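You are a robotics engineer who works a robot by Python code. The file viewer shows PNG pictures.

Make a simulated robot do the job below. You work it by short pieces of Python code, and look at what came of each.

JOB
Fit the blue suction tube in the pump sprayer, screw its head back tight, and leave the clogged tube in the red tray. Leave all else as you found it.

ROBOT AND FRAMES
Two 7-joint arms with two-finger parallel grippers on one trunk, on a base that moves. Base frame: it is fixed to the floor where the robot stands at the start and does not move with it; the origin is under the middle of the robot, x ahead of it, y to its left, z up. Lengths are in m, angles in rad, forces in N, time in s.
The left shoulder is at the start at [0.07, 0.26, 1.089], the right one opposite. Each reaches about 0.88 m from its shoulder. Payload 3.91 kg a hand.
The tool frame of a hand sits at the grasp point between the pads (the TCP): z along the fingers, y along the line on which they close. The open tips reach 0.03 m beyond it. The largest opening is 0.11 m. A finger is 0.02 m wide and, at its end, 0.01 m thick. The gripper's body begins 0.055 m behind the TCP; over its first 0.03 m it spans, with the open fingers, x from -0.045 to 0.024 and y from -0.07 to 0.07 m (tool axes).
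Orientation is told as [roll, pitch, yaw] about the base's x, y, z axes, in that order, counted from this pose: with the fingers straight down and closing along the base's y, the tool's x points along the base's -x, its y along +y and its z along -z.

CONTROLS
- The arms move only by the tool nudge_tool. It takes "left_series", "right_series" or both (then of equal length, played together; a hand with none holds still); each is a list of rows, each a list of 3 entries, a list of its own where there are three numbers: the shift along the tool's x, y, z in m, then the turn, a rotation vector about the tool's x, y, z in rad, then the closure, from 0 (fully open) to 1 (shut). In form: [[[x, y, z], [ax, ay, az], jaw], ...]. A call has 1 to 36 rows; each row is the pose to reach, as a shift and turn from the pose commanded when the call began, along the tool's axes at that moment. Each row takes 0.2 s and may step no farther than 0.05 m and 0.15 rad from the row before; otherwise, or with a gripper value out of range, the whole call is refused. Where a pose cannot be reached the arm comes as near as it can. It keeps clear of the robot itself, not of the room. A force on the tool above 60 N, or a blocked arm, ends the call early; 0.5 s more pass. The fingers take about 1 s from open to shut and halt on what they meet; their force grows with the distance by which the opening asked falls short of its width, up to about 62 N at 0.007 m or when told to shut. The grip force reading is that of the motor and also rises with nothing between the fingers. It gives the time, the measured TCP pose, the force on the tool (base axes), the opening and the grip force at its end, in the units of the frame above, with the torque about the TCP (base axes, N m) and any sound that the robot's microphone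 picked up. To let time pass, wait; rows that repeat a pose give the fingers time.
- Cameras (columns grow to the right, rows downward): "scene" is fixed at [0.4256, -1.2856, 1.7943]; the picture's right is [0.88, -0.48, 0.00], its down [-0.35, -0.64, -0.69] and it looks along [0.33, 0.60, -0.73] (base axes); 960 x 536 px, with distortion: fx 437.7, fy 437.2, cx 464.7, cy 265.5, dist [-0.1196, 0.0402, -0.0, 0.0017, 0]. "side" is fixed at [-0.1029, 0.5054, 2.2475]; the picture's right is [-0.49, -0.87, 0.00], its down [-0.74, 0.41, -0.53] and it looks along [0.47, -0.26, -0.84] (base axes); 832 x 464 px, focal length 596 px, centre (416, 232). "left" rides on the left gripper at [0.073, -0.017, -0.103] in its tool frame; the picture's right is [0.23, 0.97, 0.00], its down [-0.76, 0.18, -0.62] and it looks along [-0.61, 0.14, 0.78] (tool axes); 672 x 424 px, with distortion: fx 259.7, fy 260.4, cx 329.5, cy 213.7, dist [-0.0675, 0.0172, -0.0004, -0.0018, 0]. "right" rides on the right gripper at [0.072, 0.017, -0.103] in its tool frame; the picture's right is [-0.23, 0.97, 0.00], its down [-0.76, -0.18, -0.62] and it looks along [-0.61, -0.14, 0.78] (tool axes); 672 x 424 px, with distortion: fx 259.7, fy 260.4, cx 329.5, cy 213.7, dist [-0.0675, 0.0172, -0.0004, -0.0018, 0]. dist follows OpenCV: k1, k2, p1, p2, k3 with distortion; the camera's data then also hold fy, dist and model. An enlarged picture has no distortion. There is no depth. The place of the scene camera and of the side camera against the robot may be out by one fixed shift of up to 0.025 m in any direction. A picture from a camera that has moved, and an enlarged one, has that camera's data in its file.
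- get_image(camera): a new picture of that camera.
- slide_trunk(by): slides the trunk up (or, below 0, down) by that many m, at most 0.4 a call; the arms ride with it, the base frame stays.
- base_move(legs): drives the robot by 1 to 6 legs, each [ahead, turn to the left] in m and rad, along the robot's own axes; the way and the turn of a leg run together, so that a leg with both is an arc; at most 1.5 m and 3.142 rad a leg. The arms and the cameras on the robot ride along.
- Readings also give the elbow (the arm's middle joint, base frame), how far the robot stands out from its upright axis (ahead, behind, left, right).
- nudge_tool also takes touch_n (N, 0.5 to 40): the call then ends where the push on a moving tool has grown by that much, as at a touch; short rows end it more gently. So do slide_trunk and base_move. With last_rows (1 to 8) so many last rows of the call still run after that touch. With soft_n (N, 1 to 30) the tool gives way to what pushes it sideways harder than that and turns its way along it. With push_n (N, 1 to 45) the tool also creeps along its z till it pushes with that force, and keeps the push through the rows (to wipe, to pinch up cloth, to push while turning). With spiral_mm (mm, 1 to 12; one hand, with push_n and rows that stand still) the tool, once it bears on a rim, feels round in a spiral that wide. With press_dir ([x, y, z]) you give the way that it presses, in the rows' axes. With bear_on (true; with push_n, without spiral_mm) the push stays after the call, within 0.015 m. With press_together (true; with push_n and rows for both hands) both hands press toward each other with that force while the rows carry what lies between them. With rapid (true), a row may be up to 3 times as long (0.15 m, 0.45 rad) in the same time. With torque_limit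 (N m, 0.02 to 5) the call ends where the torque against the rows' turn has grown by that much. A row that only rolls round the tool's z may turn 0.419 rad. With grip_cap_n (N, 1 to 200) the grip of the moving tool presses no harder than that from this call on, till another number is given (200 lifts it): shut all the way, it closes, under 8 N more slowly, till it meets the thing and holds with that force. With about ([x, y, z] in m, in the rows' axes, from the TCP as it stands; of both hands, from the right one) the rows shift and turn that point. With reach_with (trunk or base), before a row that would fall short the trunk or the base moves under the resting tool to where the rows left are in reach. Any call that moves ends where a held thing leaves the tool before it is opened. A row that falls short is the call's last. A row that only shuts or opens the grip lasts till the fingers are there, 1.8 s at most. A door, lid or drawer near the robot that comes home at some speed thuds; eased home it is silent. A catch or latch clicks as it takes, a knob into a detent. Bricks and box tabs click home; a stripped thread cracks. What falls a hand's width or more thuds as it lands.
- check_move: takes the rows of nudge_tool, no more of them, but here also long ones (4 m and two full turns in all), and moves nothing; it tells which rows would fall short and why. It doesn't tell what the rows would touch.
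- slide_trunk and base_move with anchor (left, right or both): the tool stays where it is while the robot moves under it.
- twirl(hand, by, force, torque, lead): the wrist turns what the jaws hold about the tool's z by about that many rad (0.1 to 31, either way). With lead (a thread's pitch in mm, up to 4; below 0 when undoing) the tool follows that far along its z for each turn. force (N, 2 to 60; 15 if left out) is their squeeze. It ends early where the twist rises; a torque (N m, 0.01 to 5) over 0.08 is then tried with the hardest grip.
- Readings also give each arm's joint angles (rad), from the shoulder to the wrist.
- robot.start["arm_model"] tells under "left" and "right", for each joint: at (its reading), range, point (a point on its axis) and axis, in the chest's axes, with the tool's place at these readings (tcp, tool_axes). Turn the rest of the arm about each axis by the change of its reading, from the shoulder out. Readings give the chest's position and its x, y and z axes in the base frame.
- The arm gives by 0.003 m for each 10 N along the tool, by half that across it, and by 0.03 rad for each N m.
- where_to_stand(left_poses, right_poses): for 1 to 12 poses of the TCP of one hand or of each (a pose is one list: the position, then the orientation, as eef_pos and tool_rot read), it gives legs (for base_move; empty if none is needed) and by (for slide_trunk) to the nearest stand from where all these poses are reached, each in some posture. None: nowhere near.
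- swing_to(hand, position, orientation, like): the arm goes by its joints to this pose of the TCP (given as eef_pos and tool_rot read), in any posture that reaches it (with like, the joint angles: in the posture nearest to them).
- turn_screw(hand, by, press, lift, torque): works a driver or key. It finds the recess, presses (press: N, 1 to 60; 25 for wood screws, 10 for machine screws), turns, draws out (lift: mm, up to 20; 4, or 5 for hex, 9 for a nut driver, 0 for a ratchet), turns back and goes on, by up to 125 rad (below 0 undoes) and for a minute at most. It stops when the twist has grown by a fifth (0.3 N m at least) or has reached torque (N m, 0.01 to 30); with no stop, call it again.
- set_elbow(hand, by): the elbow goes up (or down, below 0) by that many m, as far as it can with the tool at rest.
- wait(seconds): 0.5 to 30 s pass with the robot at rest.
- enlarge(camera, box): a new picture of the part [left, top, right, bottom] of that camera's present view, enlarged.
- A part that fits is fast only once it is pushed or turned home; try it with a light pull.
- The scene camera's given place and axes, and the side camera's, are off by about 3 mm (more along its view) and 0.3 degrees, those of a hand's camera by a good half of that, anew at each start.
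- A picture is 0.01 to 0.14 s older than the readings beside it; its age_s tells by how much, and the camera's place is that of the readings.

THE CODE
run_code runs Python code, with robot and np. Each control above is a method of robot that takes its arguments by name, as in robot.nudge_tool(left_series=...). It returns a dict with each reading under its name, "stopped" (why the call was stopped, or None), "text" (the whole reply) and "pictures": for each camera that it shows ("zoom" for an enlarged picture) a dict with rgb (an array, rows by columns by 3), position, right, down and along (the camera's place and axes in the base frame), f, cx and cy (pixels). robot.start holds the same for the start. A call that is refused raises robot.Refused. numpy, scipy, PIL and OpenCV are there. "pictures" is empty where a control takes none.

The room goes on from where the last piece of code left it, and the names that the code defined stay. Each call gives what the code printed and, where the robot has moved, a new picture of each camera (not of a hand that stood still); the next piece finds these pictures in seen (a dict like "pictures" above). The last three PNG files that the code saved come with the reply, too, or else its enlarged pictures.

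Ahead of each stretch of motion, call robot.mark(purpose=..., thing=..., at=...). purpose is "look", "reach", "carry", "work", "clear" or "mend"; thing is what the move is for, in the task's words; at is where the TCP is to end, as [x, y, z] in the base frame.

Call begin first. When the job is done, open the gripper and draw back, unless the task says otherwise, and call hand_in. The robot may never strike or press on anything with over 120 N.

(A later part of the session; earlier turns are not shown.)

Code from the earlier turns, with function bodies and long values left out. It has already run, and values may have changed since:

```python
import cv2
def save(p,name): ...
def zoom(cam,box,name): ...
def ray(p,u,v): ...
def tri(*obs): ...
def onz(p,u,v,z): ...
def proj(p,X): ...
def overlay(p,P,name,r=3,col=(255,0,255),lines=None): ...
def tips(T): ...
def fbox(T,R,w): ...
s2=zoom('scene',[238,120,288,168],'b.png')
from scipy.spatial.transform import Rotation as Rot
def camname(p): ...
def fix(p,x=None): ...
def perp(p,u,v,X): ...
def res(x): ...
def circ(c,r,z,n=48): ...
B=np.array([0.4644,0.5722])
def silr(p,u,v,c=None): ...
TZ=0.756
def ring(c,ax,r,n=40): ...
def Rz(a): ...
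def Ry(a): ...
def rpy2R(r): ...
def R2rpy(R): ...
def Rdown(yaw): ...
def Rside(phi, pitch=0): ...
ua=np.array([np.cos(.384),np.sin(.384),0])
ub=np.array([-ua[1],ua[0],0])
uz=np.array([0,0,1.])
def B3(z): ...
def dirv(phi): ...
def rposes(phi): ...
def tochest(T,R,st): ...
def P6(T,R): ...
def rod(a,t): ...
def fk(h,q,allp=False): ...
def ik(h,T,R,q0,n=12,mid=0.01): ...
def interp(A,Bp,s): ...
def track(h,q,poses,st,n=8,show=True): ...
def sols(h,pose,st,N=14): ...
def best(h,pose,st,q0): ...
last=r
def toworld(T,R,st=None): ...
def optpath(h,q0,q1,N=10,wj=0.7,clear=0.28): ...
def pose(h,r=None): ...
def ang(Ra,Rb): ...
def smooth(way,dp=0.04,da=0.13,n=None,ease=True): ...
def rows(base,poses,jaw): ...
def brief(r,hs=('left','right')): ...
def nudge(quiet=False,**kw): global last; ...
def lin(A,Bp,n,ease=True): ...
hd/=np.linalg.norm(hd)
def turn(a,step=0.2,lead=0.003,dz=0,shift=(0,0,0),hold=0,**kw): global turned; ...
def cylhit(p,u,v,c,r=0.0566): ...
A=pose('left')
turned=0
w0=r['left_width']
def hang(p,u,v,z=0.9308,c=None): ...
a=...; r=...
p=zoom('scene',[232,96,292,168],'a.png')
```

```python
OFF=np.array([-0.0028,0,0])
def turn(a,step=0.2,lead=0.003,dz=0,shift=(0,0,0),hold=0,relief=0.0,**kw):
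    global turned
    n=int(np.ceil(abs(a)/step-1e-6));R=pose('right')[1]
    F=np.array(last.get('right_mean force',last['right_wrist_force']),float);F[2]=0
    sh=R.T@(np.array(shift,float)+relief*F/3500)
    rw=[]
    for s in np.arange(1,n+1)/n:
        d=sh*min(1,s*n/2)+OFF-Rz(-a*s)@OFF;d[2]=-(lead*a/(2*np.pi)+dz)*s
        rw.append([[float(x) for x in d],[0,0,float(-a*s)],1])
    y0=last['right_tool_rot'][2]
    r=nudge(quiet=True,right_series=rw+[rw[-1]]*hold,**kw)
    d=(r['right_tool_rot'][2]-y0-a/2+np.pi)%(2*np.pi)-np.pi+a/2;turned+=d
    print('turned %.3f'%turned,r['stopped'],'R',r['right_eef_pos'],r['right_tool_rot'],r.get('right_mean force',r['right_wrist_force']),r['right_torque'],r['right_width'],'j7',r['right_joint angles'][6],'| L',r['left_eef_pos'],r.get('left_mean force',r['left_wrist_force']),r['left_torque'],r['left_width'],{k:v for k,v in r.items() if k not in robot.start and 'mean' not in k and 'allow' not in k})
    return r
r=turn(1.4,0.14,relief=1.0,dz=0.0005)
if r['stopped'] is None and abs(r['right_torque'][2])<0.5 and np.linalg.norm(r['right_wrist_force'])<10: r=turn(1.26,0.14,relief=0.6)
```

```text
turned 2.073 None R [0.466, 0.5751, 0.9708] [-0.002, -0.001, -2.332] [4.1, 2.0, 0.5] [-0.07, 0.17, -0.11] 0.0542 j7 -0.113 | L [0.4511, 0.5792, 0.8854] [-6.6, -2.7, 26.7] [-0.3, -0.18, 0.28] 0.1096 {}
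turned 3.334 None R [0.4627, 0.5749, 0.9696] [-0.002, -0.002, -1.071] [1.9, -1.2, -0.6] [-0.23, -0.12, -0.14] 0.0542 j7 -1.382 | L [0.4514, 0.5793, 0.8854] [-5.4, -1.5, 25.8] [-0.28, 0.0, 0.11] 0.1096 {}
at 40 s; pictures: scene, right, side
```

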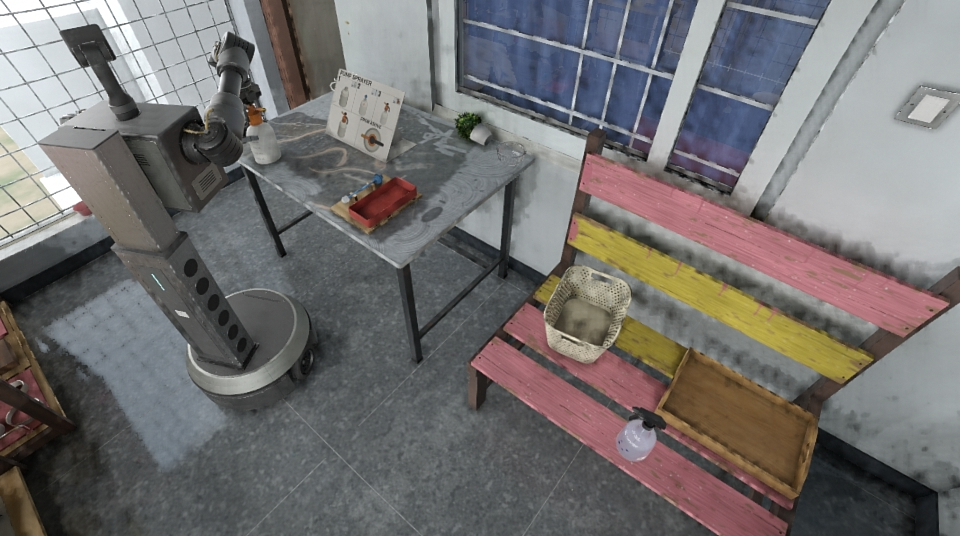

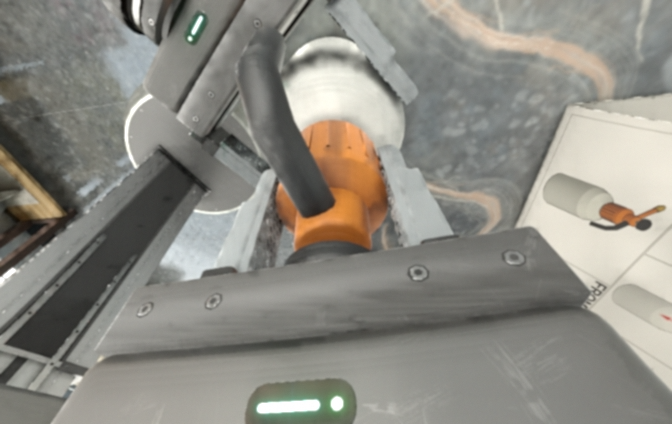

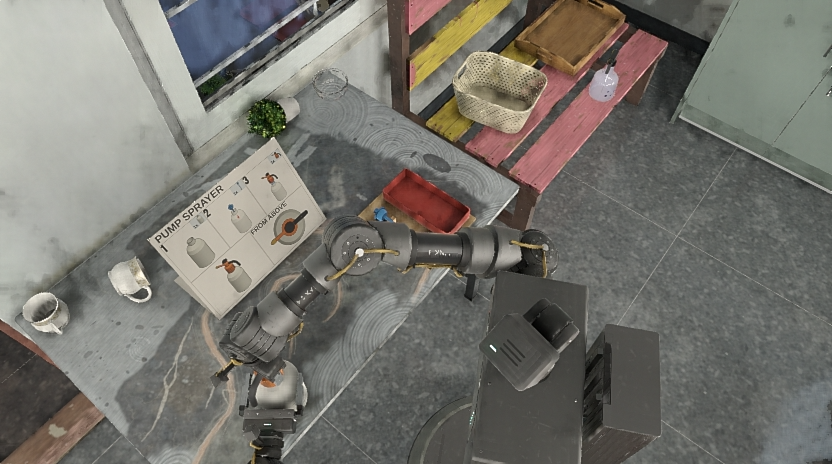

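```python
r=turn(1.5,0.14,relief=0.6,dz=0.002,hold=2)
pl=zoom('left',[240,0,480,200],'b.png')
```

```text
turned 4.842 None R [0.4615, 0.5725, 0.9717] [-0.001, -0.002, 0.437] [-1.88, -0.95, -6.68] [-0.26, -0.3, -0.2] 0.0542 j7 -2.747 | L [0.4524, 0.5793, 0.8847] [-0.81, -1.09, 25.86] [-0.15, 0.05, 0.12] 0.1096 {}
at 43 s; pictures: scene, right, side, b.png
```

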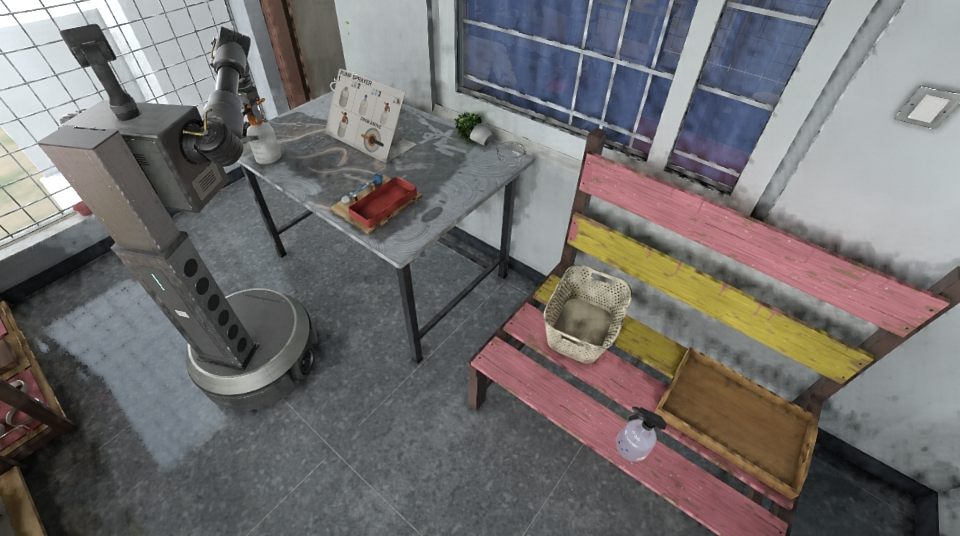

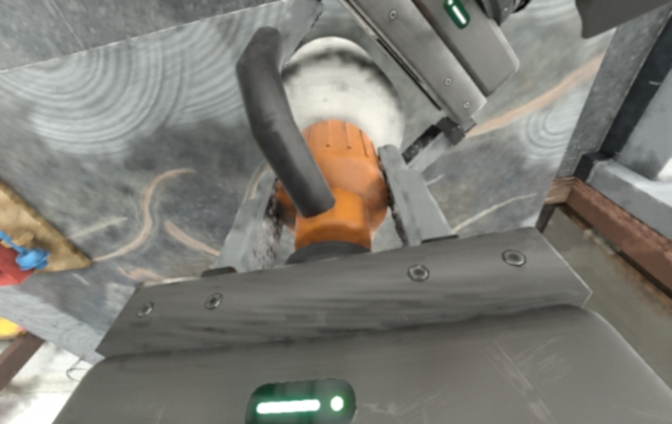

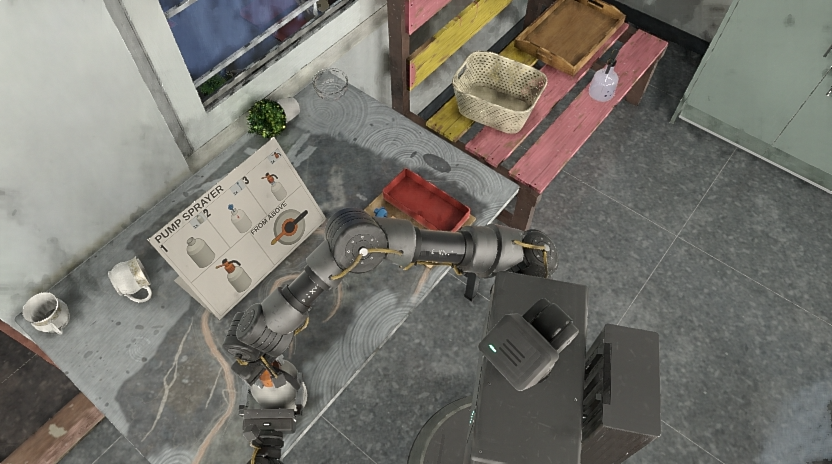

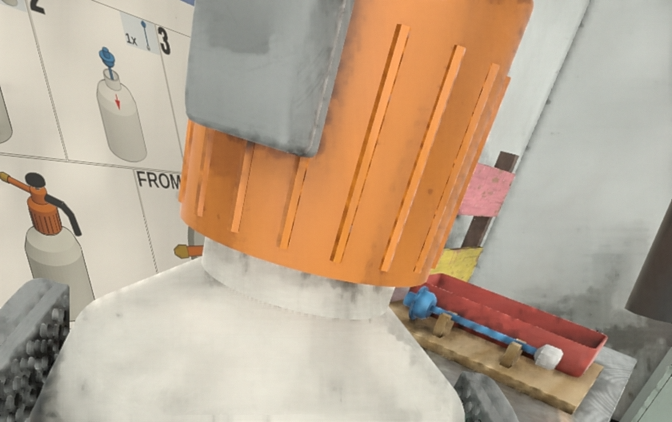

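```python
B=np.array([0.4640,0.5727])
def cmdpose(h='right',k=(3500,3500,3300)):
    T,R=pose(h);F=np.array(last.get(h+'_mean force',last[h+'_wrist_force']),float)
    return T-F/np.array(k),R
def regrip(back,zend,pre=0.3,post=0.3,up=0.075,check=False):
    # back: change of yaw (rad) while the open fingers are lifted over nozzle and handle
    T,R=cmdpose();sg=np.sign(back);rw=[]
    def row(P,a,j): return [[float(x) for x in R.T@(P-T)],[0,0,float(-a)],j]
    top=B3(zend+up)
    rw.append(row(T,0,0.27))
    for s,u in ((0.25,0.1),(0.7,0.5),(1,1)): rw.append(row(T+(top-T)*s,sg*pre*u*0.99,0.27))
    a0,a1=sg*pre*0.99,back-sg*post*0.99;n=int(np.ceil(abs(a1-a0)/0.40))
    for a in np.linspace(a0,a1,n+1)[1:]: rw.append(row(top,a,0.27))
    for s,u in ((0.3,0.5),(0.7,0.9),(0.93,1),(1,1)): rw.append(row(top+(B3(zend)-top)*s,a1+(back-a1)*u,0.27))
    c=robot.check_move(right_series=rw)
    if 'every row is in reach' not in c['text'] or check: print(c['text']);return None
    return nudge(right_series=rw)
robot.mark(purpose="reach",thing="sprayer head",at=[float(x) for x in B3(0.972)])
r=regrip(-5.65,0.972)
if r is not None and r['stopped'] is None and np.linalg.norm(pose('right')[0]-B3(0.972))<0.0025:
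    r=nudge(right_series=[[[0,0,0],[0,0,0],1]]*2)
```

```text
t 49.1 stopped: None
  left [0.4524, 0.5794, 0.8847] [-3.111, 1.483, -0.465] F [-1.0, -0.7, 25.7] Tq [-0.22, -0.02, 0.08] w 0.1096 g 58.3 q [1.108, 0.538, -1.817, 1.417, 0.464, 0.522, -1.887] el [0.0091, 0.6727, 1.0003]
  right [0.4631, 0.5709, 0.9712] [0.008, -0.004, 1.069] F [0.1, -0.9, 0.4] Tq [0.05, -0.01, -0.01] w 0.0802 g 0.0 q [1.925, -0.19, -2.051, 1.058, -1.246, 0.569, 2.627] el [0.492, 0.3278, 1.2681]
  extra {"right joints allow a turn about the tool's z of": [0.524, -6.109]}
t 50.3 stopped: None
  left [0.4524, 0.5795, 0.8847] [-3.116, 1.481, -0.471] F [-1.5, -0.2, 26.0] Tq [-0.21, 0.0, -0.07] w 0.1096 g 58.5 q [1.107, 0.538, -1.817, 1.417, 0.464, 0.524, -1.887] el [0.0091, 0.6727, 1.0003]
  right [0.4647, 0.5742, 0.9723] [0.003, -0.001, 1.068] F [1.3, -1.5, 0.5] Tq [0.12, -0.11, 0.01] w 0.0549 g 61.5 q [1.923, -0.199, -2.059, 1.038, -1.251, 0.579, 2.616] el [0.4883, 0.3289, 1.2675]
  extra {'left_mean force': [-1.17, -0.61, 25.76], 'right_mean force': [1.25, 0.31, 0.02], "right joints allow a turn about the tool's z of": [0.524, -6.109]}
at 50 s; pictures: scene, right, side
```

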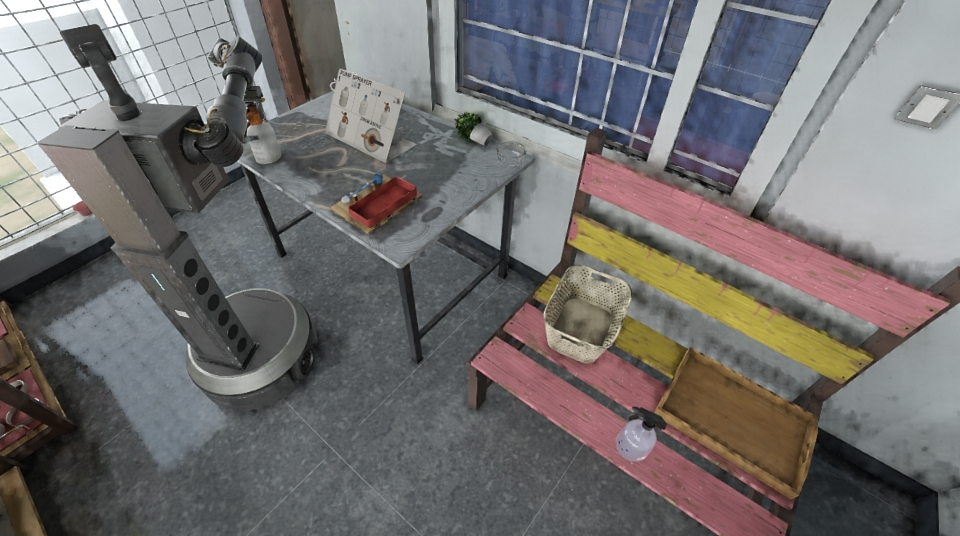

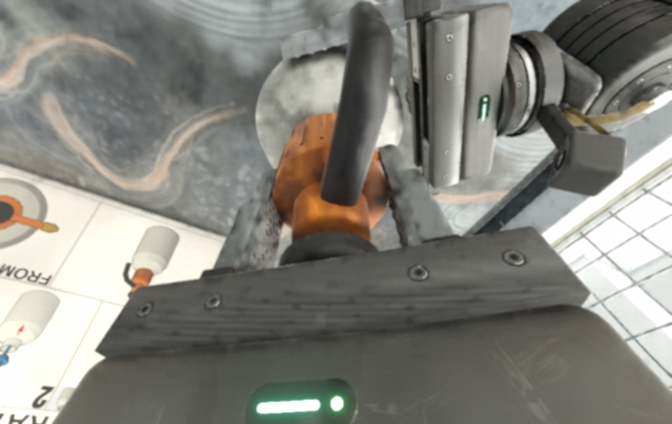

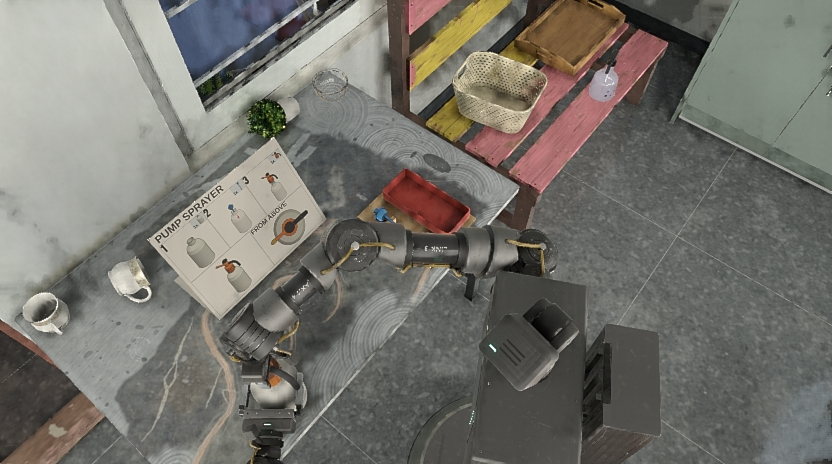

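```python
robot.mark(purpose="work",thing="sprayer head",at=[float(x) for x in B3(0.976)])
OFF=np.zeros(3);turned=4.69
for i in range(5):
    r=turn(1.1,0.14,relief=0.6,dz=0.0022 if i==0 else 0)
    if r['stopped'] or abs(r['right_torque'][2])>0.6 or r['right_wrist_force'][2]>-2.8: break
pl=zoom('left',[240,0,480,200],'b.png')
```

```text
turned 5.790 None R [0.4637, 0.5735, 0.9729] [0.006, -0.001, 2.168] [-1.5, -0.3, -3.2] [0.06, 0.11, -0.13] 0.0549 j7 1.676 | L [0.4525, 0.5794, 0.8847] [-0.2, -1.4, 24.8] [-0.36, -0.17, 0.24] 0.1096 {}
turned 6.890 None R [0.4638, 0.5726, 0.9736] [0.004, -0.002, -3.015] [-0.5, -1.9, -3.4] [-0.11, -0.09, -0.15] 0.0549 j7 0.586 | L [0.4526, 0.5795, 0.8847] [-0.6, 0.0, 25.8] [-0.3, -0.11, 0.05] 0.1096 {}
turned 7.988 None R [0.4647, 0.5731, 0.9731] [0.005, -0.001, -1.917] [0.5, -0.4, -2.9] [-0.22, -0.19, -0.14] 0.0549 j7 -0.539 | L [0.4526, 0.5795, 0.8847] [-1.3, -0.5, 26.2] [-0.2, 0.03, 0.13] 0.1096 {}
turned 9.090 None R [0.4653, 0.5732, 0.975] [0.002, -0.001, -0.815] [0.1, -1.8, -3.1] [0.04, -0.35, -0.16] 0.0549 j7 -1.607 | L [0.4526, 0.5797, 0.8847] [-0.9, 0.2, 25.0] [-0.22, 0.0, 0.07] 0.1096 {}
turned 10.193 None R [0.4649, 0.5734, 0.9752] [0.003, -0.001, 0.288] [1.6, 1.2, -3.2] [0.19, -0.14, -0.16] 0.0549 j7 -2.63 | L [0.4525, 0.5796, 0.8847] [-1.5, -1.3, 26.4] [-0.21, -0.02, 0.12] 0.1093 {}
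at 60 s; pictures: scene, right, side, b.png
```

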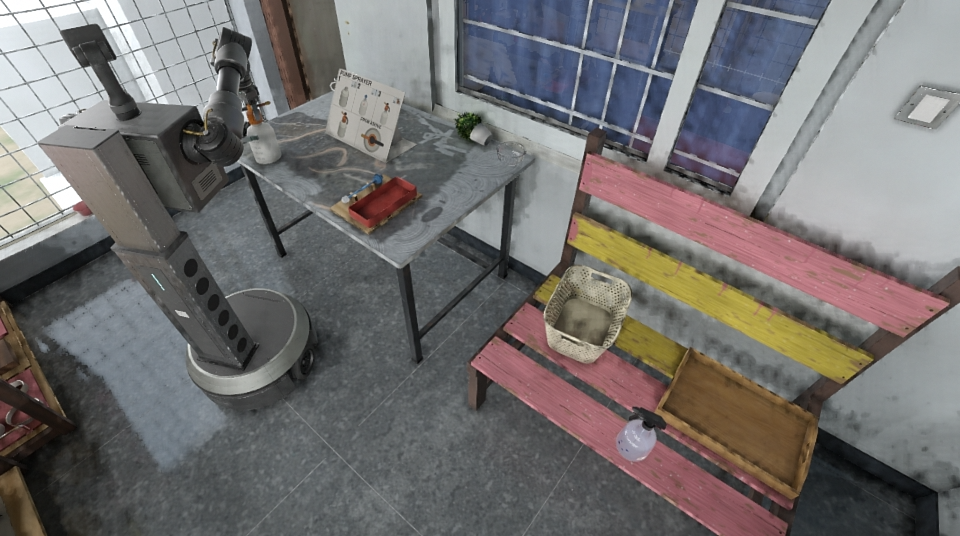

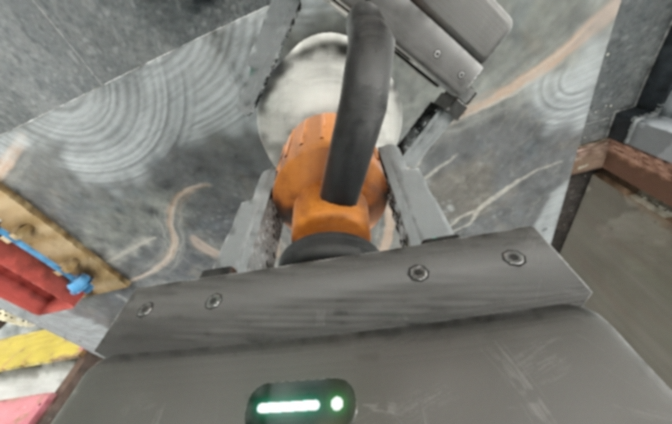

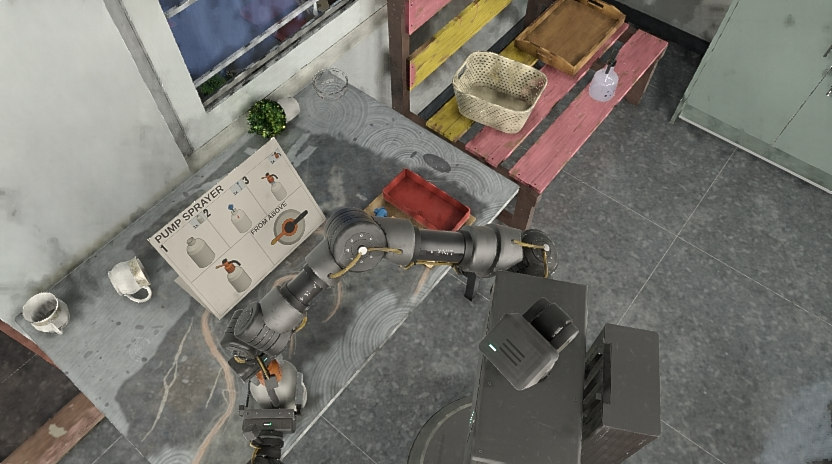

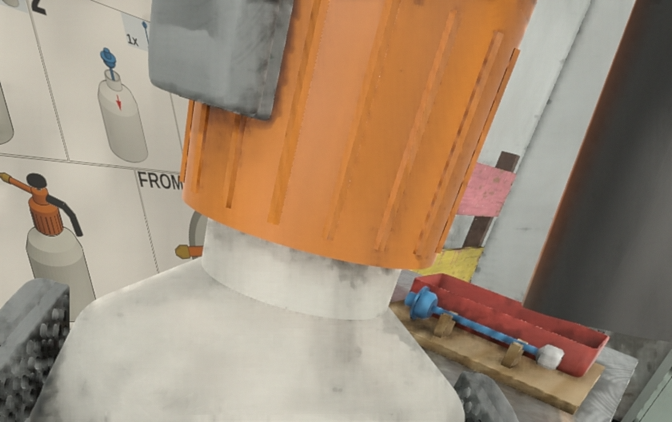

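```python
B=np.array([0.4644,0.5731])
robot.mark(purpose="reach",thing="sprayer head",at=[float(x) for x in B3(0.975)])
r=regrip(-5.95,0.975,post=0.1)
if r is not None and r['stopped'] is None and np.linalg.norm(pose('right')[0]-B3(0.975))<0.003 and np.linalg.norm(r['right_wrist_force'])<3:
    r=nudge(right_series=[[[0,0,0],[0,0,0],1]]*2)
    robot.mark(purpose="work",thing="sprayer head",at=[float(x) for x in B3(0.980)])
    for i in range(7):
        r=turn(0.84,0.14,relief=0.6,dz=0.003 if i==0 else 0)
        if r['stopped'] or abs(r['right_torque'][2])>0.6 or r['right_wrist_force'][2]>-2.8 or r['left_width']<0.108: break
pl=zoom('left',[240,0,480,200],'b.png')
```

```text
t 65.5 stopped: None
  left [0.4526, 0.5796, 0.8847] [-3.104, 1.483, -0.459] F [0.2, 0.4, 24.8] Tq [-0.2, -0.01, 0.07] w 0.1093 g 58.0 q [1.107, 0.536, -1.817, 1.415, 0.464, 0.522, -1.888] el [0.0109, 0.6735, 1.0002]
  right [0.4647, 0.571, 0.9737] [0.006, -0.001, 0.625] F [-0.6, -0.4, 0.1] Tq [0.0, -0.02, -0.01] w 0.0809 g 0.0 q [1.904, -0.187, -1.997, 1.028, -1.311, 0.532, 3.03] el [0.4928, 0.332, 1.263]
  extra {"right joints allow a turn about the tool's z of": [0.0, -6.283]}
t 66.7 stopped: None
  left [0.4527, 0.5795, 0.8847] [-3.103, 1.481, -0.455] F [-0.4, -0.7, 25.3] Tq [-0.16, 0.01, 0.02] w 0.1093 g 57.5 q [1.107, 0.536, -1.817, 1.415, 0.464, 0.522, -1.888] el [0.011, 0.674, 0.9963]
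  right [0.4646, 0.5715, 0.9742] [0.006, 0.002, 0.622] F [-1.8, 0.6, 0.0] Tq [-0.11, 0.04, -0.01] w 0.0543 g 61.6 q [1.904, -0.19, -2.0, 1.021, -1.314, 0.539, 3.025] el [0.4915, 0.33, 1.2659]
  extra {'left_mean force': [0.1, 0.0, 25.42], 'right_mean force': [-0.52, 0.5, 0.01], "right joints allow a turn about the tool's z of": [0.0, -6.283]}
turned 11.030 None R [0.4641, 0.5721, 0.9757] [0.005, 0.004, 1.459] [-0.8, -0.2, -5.2] [-0.05, 0.0, -0.19] 0.0543 j7 2.286 | L [0.4527, 0.5796, 0.8848] [-0.9, -1.3, 25.9] [-0.14, 0.08, 0.02] 0.1093 {}
turned 11.865 None R [0.4646, 0.5723, 0.9762] [0.004, 0.001, 2.294] [1.3, -0.1, -6.1] [-0.26, -0.26, -0.16] 0.0543 j7 1.55 | L [0.4527, 0.5797, 0.8848] [-0.8, -0.5, 25.8] [-0.08, 0.1, 0.08] 0.1093 {}
turned 12.708 None R [0.4651, 0.573, 0.9767] [0.002, 0.003, 3.137] [1.6, 2.1, -3.9] [-0.29, -0.26, -0.15] 0.0543 j7 0.714 | L [0.4527, 0.5795, 0.8848] [-1.1, -0.8, 28.5] [-0.19, 0.13, 0.14] 0.1093 {}
turned 13.551 None R [0.4648, 0.5734, 0.9772] [0.004, 0.004, -2.303] [2.0, 4.1, -6.1] [-0.24, -0.21, -0.2] 0.0543 j7 -0.127 | L [0.4527, 0.5795, 0.8848] [-2.0, -1.2, 27.0] [-0.11, 0.08, 0.13] 0.1093 {}
turned 14.390 None R [0.4649, 0.5729, 0.9775] [0.004, 0.002, -1.464] [-0.8, -1.6, -7.2] [-0.16, -0.21, -0.17] 0.0543 j7 -0.99 | L [0.4528, 0.5798, 0.8848] [-0.1, 0.1, 25.8] [-0.19, 0.0, 0.14] 0.1093 {}
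turned 15.231 None R [0.465, 0.5743, 0.9781] [0.002, 0.001, -0.623] [-2.0, -1.5, -6.9] [0.11, -0.17, -0.16] 0.0543 j7 -1.792 | L [0.4532, 0.5791, 0.8861] [1.0, -0.1, 25.7] [-0.19, 0.17, 0.14] 0.1093 {}
turned 16.074 None R [0.4639, 0.5734, 0.9799] [0.005, 0.002, 0.22] [-0.9, -2.5, 0.3] [-0.29, 0.18, 0.01] 0.0543 j7 -2.571 | L [0.4532, 0.579, 0.8861] [1.4, 0.7, 25.0] [-0.41, 0.06, 0.12] 0.1093 {}
at 78 s; pictures: scene, right, side, b.png
```

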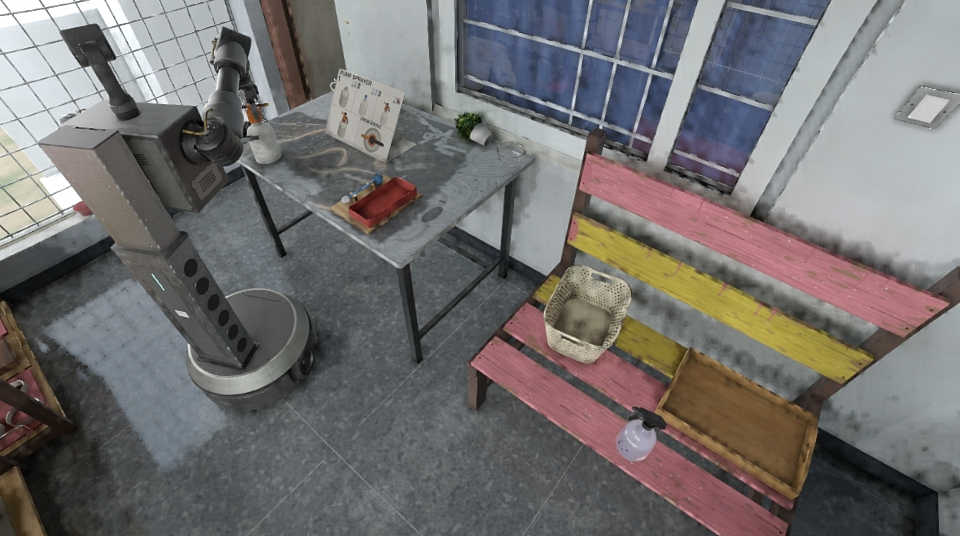

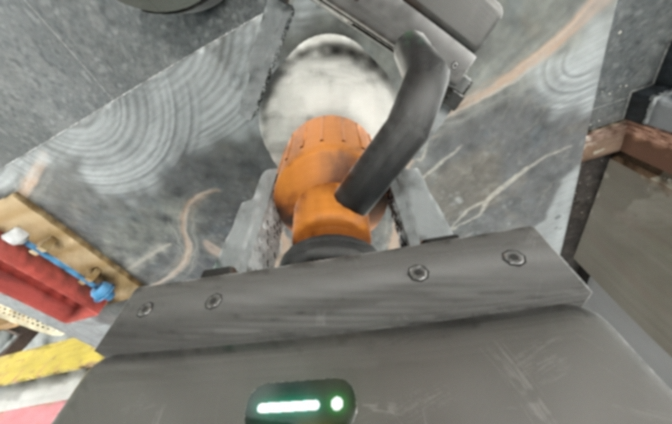

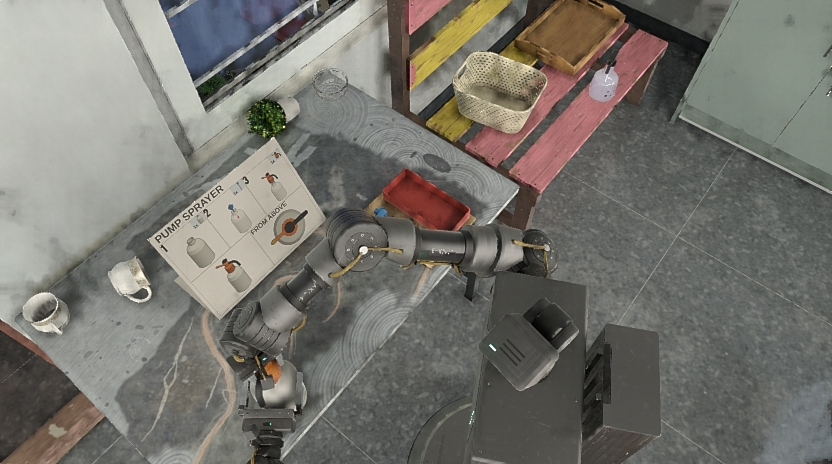

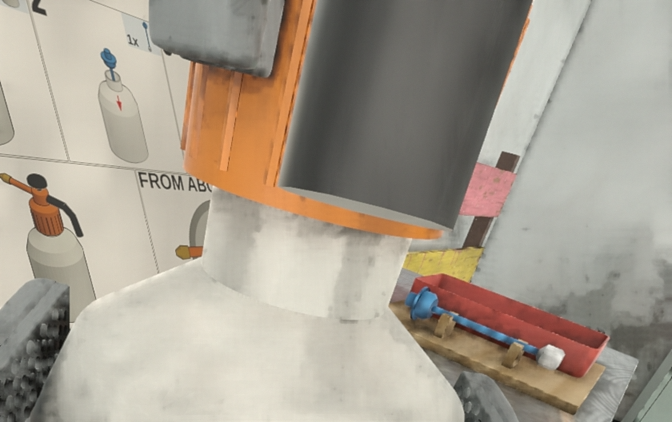

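```python
FREE=pose('right');free_pic=seen['right'];pl_free=pl
HP=0.76*ua+0.19*ub
robot.mark(purpose="carry",thing="sprayer head",at=[float(x) for x in HP+(TZ+0.048)*uz])
A=pose('right')
r=nudge(right_series=rows(A,[(A[0]+d*uz,A[1]) for d in np.linspace(0.005,0.055,11)],1),touch_n=8)
pl=zoom('left',[240,0,480,200],'b.png');p=zoom('scene',[232,90,282,134],'c.png')
```

```text
t 80.6 stopped: None
  left [0.4531, 0.5789, 0.8861] [-3.1, 1.482, -0.452] F [0.4, 0.7, 25.5] Tq [-0.21, -0.06, 0.09] w 0.1093 g 57.7 q [1.105, 0.536, -1.815, 1.414, 0.466, 0.524, -1.888] el [0.0132, 0.676, 0.9988]
  right [0.4652, 0.5731, 1.0359] [0.002, 0.0, 0.218] F [0.0, 0.0, -1.3] Tq [-0.01, 0.0, -0.01] w 0.0543 g 61.6 q [2.157, -0.25, -2.34, 1.136, -0.911, 0.883, -2.599] el [0.4561, 0.3117, 1.3418]
  extra {"right joints allow a turn about the tool's z of": [5.934, -0.698]}
at 81 s; pictures: scene, right, side, b.png, c.png
```

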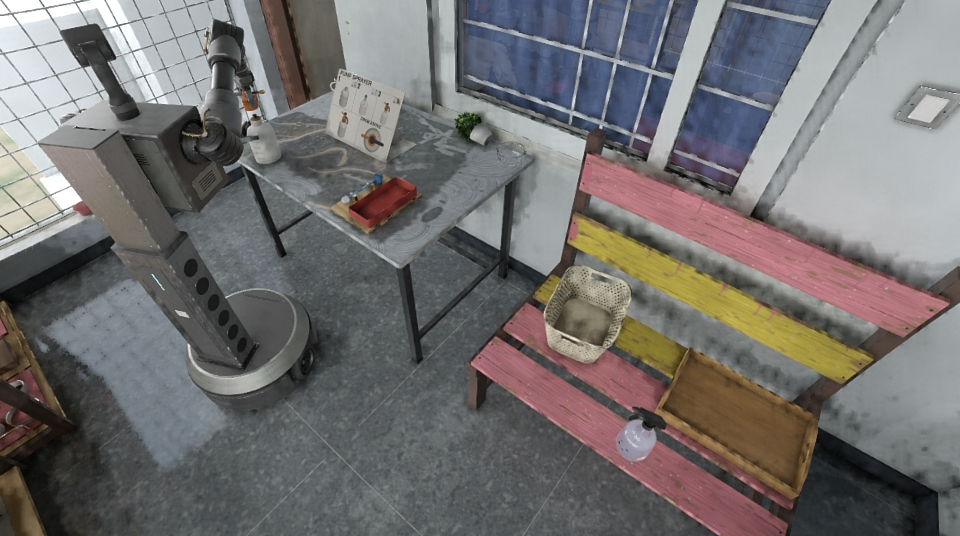

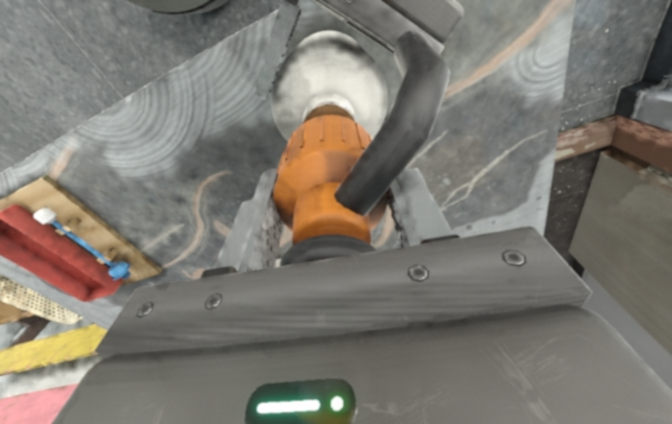

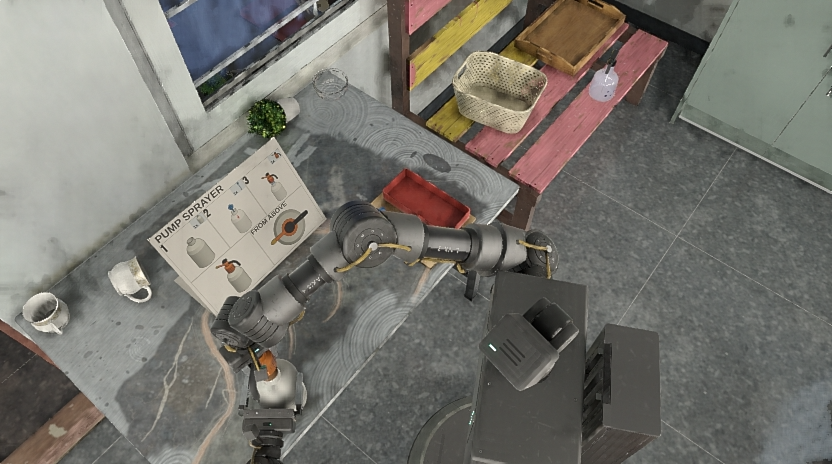

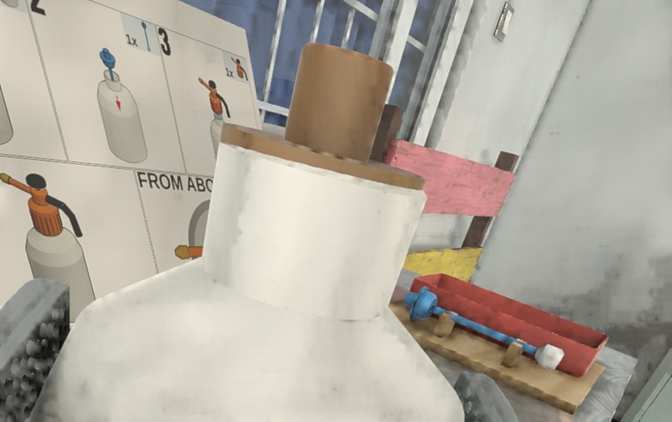

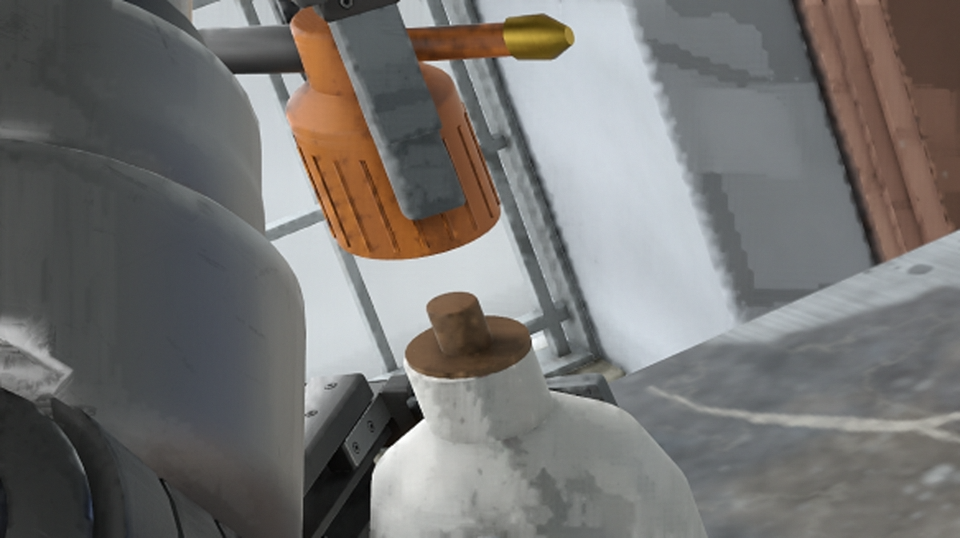

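```python
old_seated=pl;p_neck=p
print(tri((pl,347,50),(fix(p),452,303)))
YH=-0.7
A=pose('right')
way=[A,(A[0]+(HP+1.03*uz-A[0])*0.55,Rdown(-0.15)),(HP+0.92*uz,Rdown(-0.6)),(HP+(TZ+0.048+0.012)*uz,Rdown(YH))]
P=smooth(way,0.035,0.12);rw=rows(A,P,1)
c=robot.check_move(right_series=rw);print(c['text'],len(rw))
if 'every row is in reach' in c['text']:
    r=nudge(right_series=rw)
    A=pose('right')
    r=nudge(right_series=rows(A,[(A[0]-d*uz,Rdown(YH)) for d in np.arange(0.002,0.0181,0.002)],1),touch_n=3)
p=zoom('scene',[280,135,330,180],'c.png')
```

```text
(array([0.4662, 0.5734, 0.9602]), [0.0009, 0.0009])
every row is in reach 12
t 83.6 stopped: None
  left [0.4531, 0.5789, 0.8861] [-3.098, 1.482, -0.452] F [0.3, 0.2, 25.1] Tq [-0.24, -0.05, 0.05] w 0.1093 g 57.3 q [1.107, 0.536, -1.817, 1.415, 0.464, 0.522, -1.888] el [0.0132, 0.676, 0.9988]
  right [0.6338, 0.4597, 0.8162] [0.0, 0.002, -0.697] F [0.3, -0.1, -0.9] Tq [0.03, -0.01, 0.01] w 0.0543 g 61.8 q [1.703, 0.216, -2.22, 1.265, -1.007, 0.305, -2.058] el [0.6245, 0.2459, 1.1878]
  extra {"right joints allow a turn about the tool's z of": [5.236, -1.047]}
t 85.9 stopped: None
  left [0.4531, 0.5789, 0.8861] [-3.098, 1.482, -0.452] F [1.3, 0.8, 25.8] Tq [-0.21, 0.01, 0.08] w 0.1093 g 57.9 q [1.11, 0.538, -1.817, 1.421, 0.463, 0.518, -1.887] el [0.0105, 0.6744, 0.9964]
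  right [0.6331, 0.4593, 0.7987] [0.0, 0.002, -0.704] F [-0.2, -0.1, -0.9] Tq [0.0, -0.01, -0.03] w 0.0543 g 61.7 q [1.651, 0.222, -2.173, 1.232, -1.037, 0.264, -2.084] el [0.6298, 0.2451, 1.1676]
  extra {"right joints allow a turn about the tool's z of": [5.236, -1.047]}
at 86 s; pictures: scene, right, side, c.png
```

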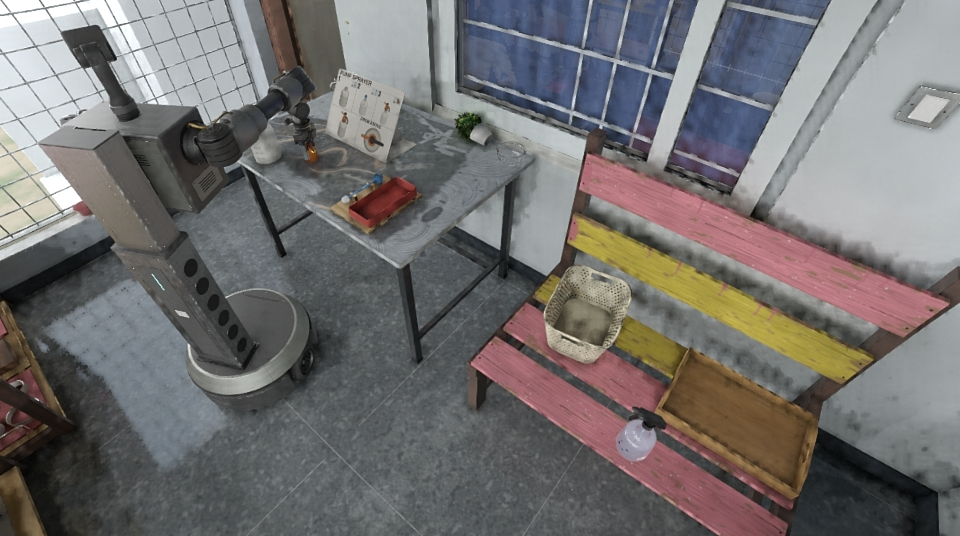

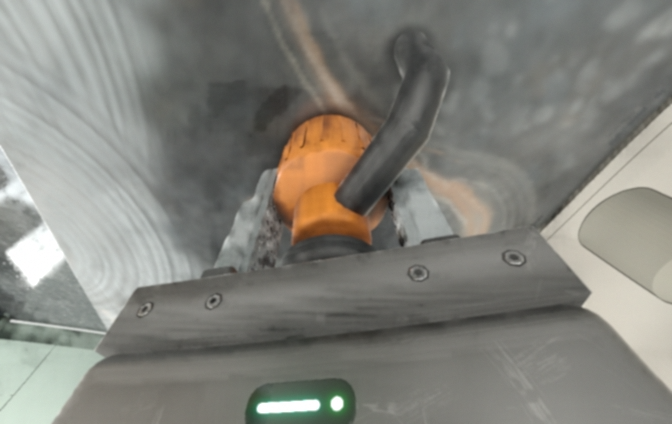

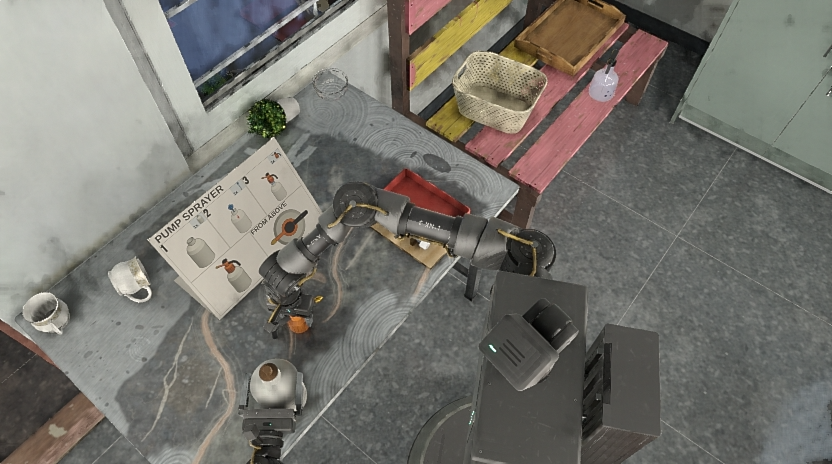

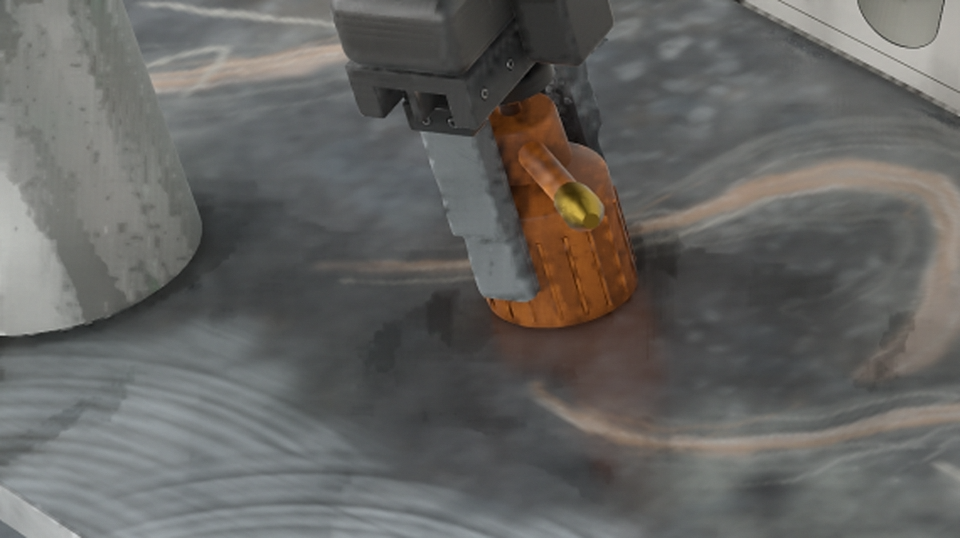

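```python
A=pose('right')
r=nudge(right_series=rows(A,[(A[0]-d*uz,A[1]) for d in np.arange(0.001,0.0101,0.001)],1),touch_n=3)
p=zoom('side',[245,300,335,400],'c.png');ps_neck=p
```

```text
t 87.1 stopped: stopped in row 4 (right hand): the force on the tool changed by as much as was asked; the commanded pose now lies on the row's line, as far along as the tool got
  left [0.4525, 0.5808, 0.8859] [3.141, 1.479, -0.496] F [0.6, 0.1, 3.1] Tq [-0.13, 0.03, 0.0] w 0.1091 g 57.4 q [1.112, 0.541, -1.812, 1.424, 0.459, 0.518, -1.885] el [0.0105, 0.6744, 0.9964]
  right [0.6334, 0.4614, 0.7968] [0.001, 0.002, -0.704] F [-0.5, 1.1, 1.5] Tq [0.08, -0.06, 0.02] w 0.0543 g 62.0 q [1.653, 0.222, -2.173, 1.232, -1.035, 0.262, -2.084] el [0.6298, 0.2451, 1.1676]
  extra {"right joints allow a turn about the tool's z of": [5.236, -1.047], 'stopped in row 4 (right hand)': "the force on the tool changed by as much as was asked; the commanded pose now lies on the row's line, as far along as the tool got"}
at 87 s; pictures: scene, side, c.png
```

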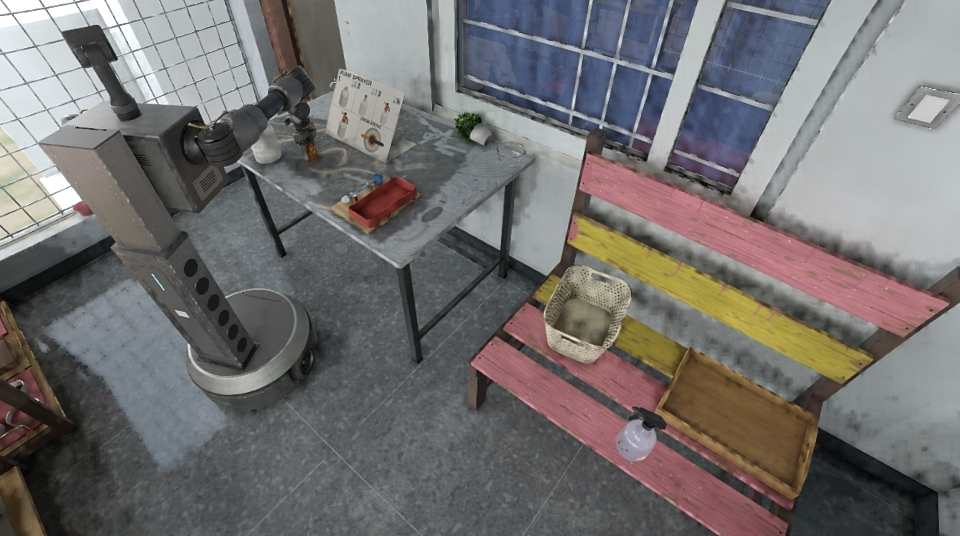

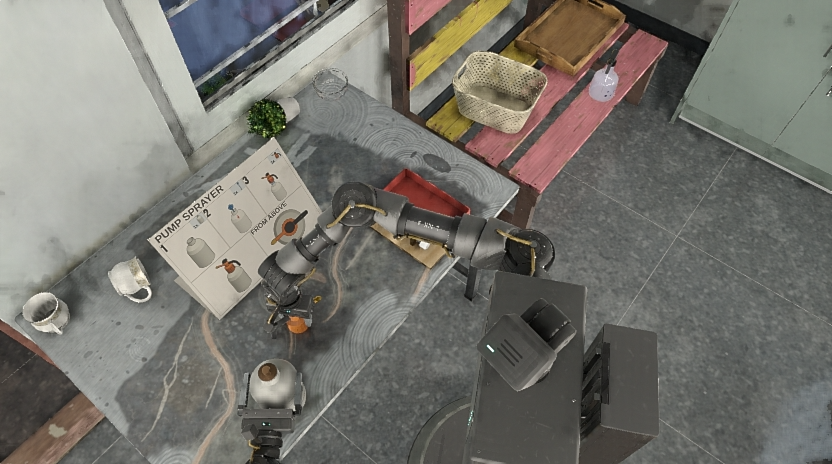

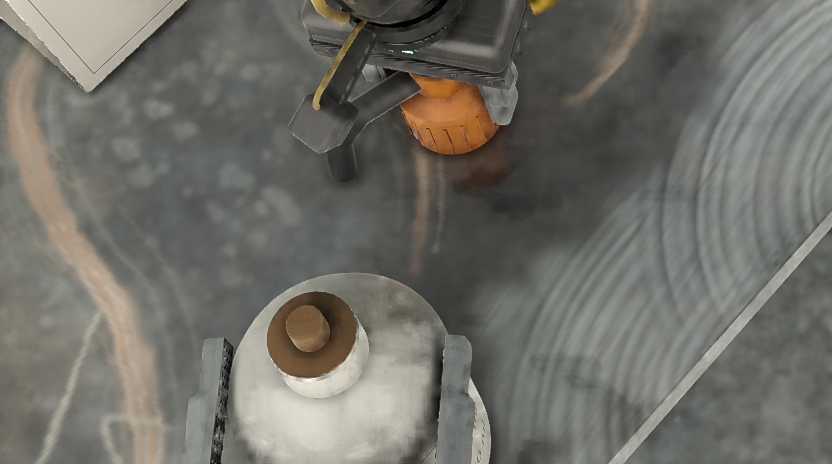

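```python
HEADPOSE=pose('right');TZ=0.75
print(tri((fix(ps_neck),305,326),(fix(p_neck),452,303)),onz(fix(ps_neck),312,334,0.943))
N0=np.array([0.4648,0.5733])
phR=1.5
def N3(z): return np.array([N0[0],N0[1],z])
A=pose('right');AL=pose('left')
pre=(N3(0.957)-0.075*dirv(phR),Rside(phR))
up=(A[0]+0.09*uz,A[1])
mid=(np.array([0.565,0.45,0.985]),interp(up,pre,0.5)[1])
P=[A,A]+smooth([A,(A[0]+0.06*uz,A[1]),(A[0]+0.105*uz+[-0.004,0,0],interp(up,pre,0.06)[1]),mid,pre],0.035,0.13)
jaw=np.r_[[0.3]*8,np.linspace(0.3,0.55,len(P)-8)]
PL=[(AL[0]-min(1,(i+1)/3)*(0.012*uz+0.002*hd),AL[1]) for i in range(len(P))]
kw=dict(right_series=rows(A,P,jaw),left_series=rows(AL,PL,1))
for T,R in P[:9]: print(T,R[:,2])
c=robot.check_move(**kw);print(c['text'],len(P))
ext=P+lin(pre,(N3(0.955)-0.016*dirv(phR),pre[1]),2)+[(N3(z)-0.016*dirv(phR),pre[1]) for z in (1.0,1.05,1.1,1.16)]
print(robot.check_move(right_series=rows(A,ext,0.5))['text'])
```

```text
(array([0.4656, 0.5746, 0.9585]), [0.0005, 0.0005]) [0.4664 0.5739 0.943 ]
[0.6334 0.4614 0.7968] [-0.0009  0.0021 -1.    ]
[0.6334 0.4614 0.7968] [-0.0009  0.0021 -1.    ]
[0.6334 0.4614 0.8141] [ 0.0006 -0.0013 -1.    ]
[0.6334 0.4614 0.8488] [ 0.0015 -0.0037 -1.    ]
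[0.6319 0.4614 0.8834] [-0.0171  0.0417 -0.999 ]
[0.6267 0.4612 0.9131] [-0.0539  0.1415 -0.9885]
[0.6184 0.4594 0.9351] [-0.088  0.251 -0.964]
[0.6081 0.4568 0.9533] [-0.1149  0.3587 -0.9263]
[0.5967 0.4541 0.9677] [-0.1342  0.463  -0.8762]
every row is in reach 19
every row is in reach
at 87 s; pictures: scene, side
```

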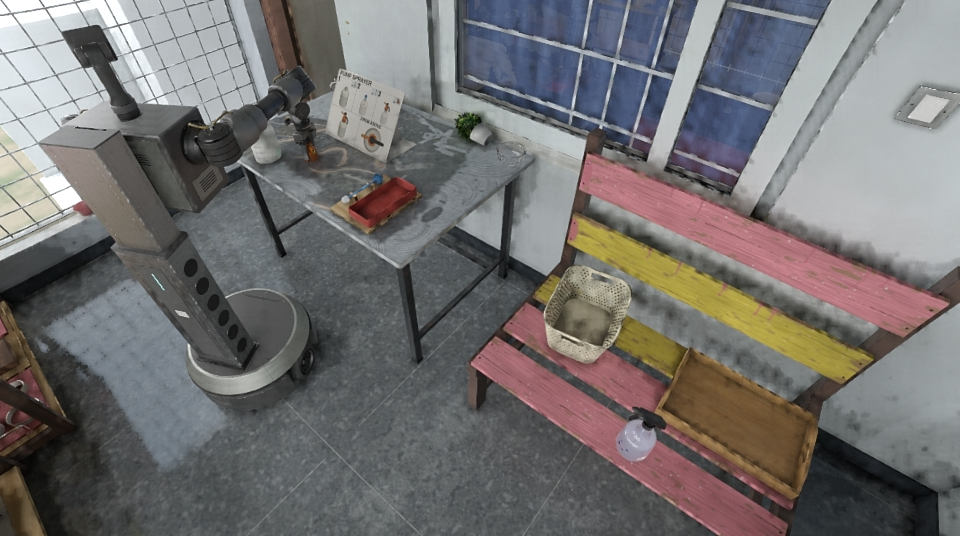

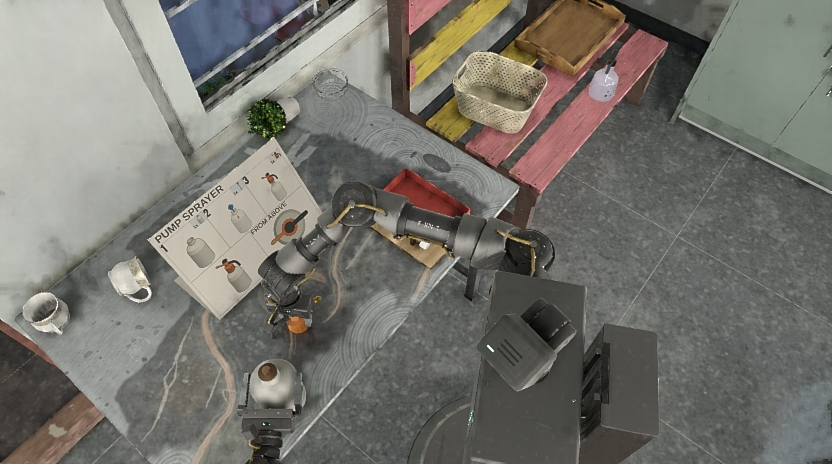

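```python
robot.mark(purpose="reach",thing="clogged tube",at=[float(x) for x in N3(0.954)-0.016*dirv(phR)])
r=nudge(**kw)
print(pose('right')[0]-pre[0],Rot.from_matrix(pose('right')[1]@pre[1].T).as_rotvec())
nprof=[(0.0215,0.918),(0.0215,0.940),(0.021,0.943),(0.008,0.943),(0.008,0.959)]
pr=zoom('right',[230,40,430,200],'a.png');overlay(pr,None,'a.png',lines=[circ(N0,r_,z) for r_,z in nprof])
pl=zoom('left',[240,0,480,200],'b.png');overlay(pl,None,'b.png',lines=[circ(N0,r_,z) for r_,z in nprof])
```

```text
t 91.4 stopped: None
  left [0.4522, 0.5809, 0.8859] [-3.138, 1.464, -0.492] F [1.1, 0.0, 26.6] Tq [-0.44, 0.25, -0.06] w 0.109 g 56.0 q [1.094, 0.532, -1.799, 1.401, 0.473, 0.541, -1.881] el [0.0121, 0.6728, 0.9952]
  right [0.4596, 0.4974, 0.9567] [0.24, 1.568, -1.403] F [0.3, -0.1, 0.1] Tq [0.0, 0.0, 0.01] w 0.0491 g 0.0 q [0.833, 0.541, -1.546, 2.147, 0.73, -0.679, -2.581] el [0.6327, 0.0849, 0.9253]
  extra {"left joints allow a turn about the tool's z of": [1.396, -5.934], "right joints allow a turn about the tool's z of": [5.585, -0.349]}
[ 0.0001 -0.0011 -0.0003] [-0.0028 -0.0005 -0.0014]
at 91 s; pictures: scene, right, side, a.png, b.png
```

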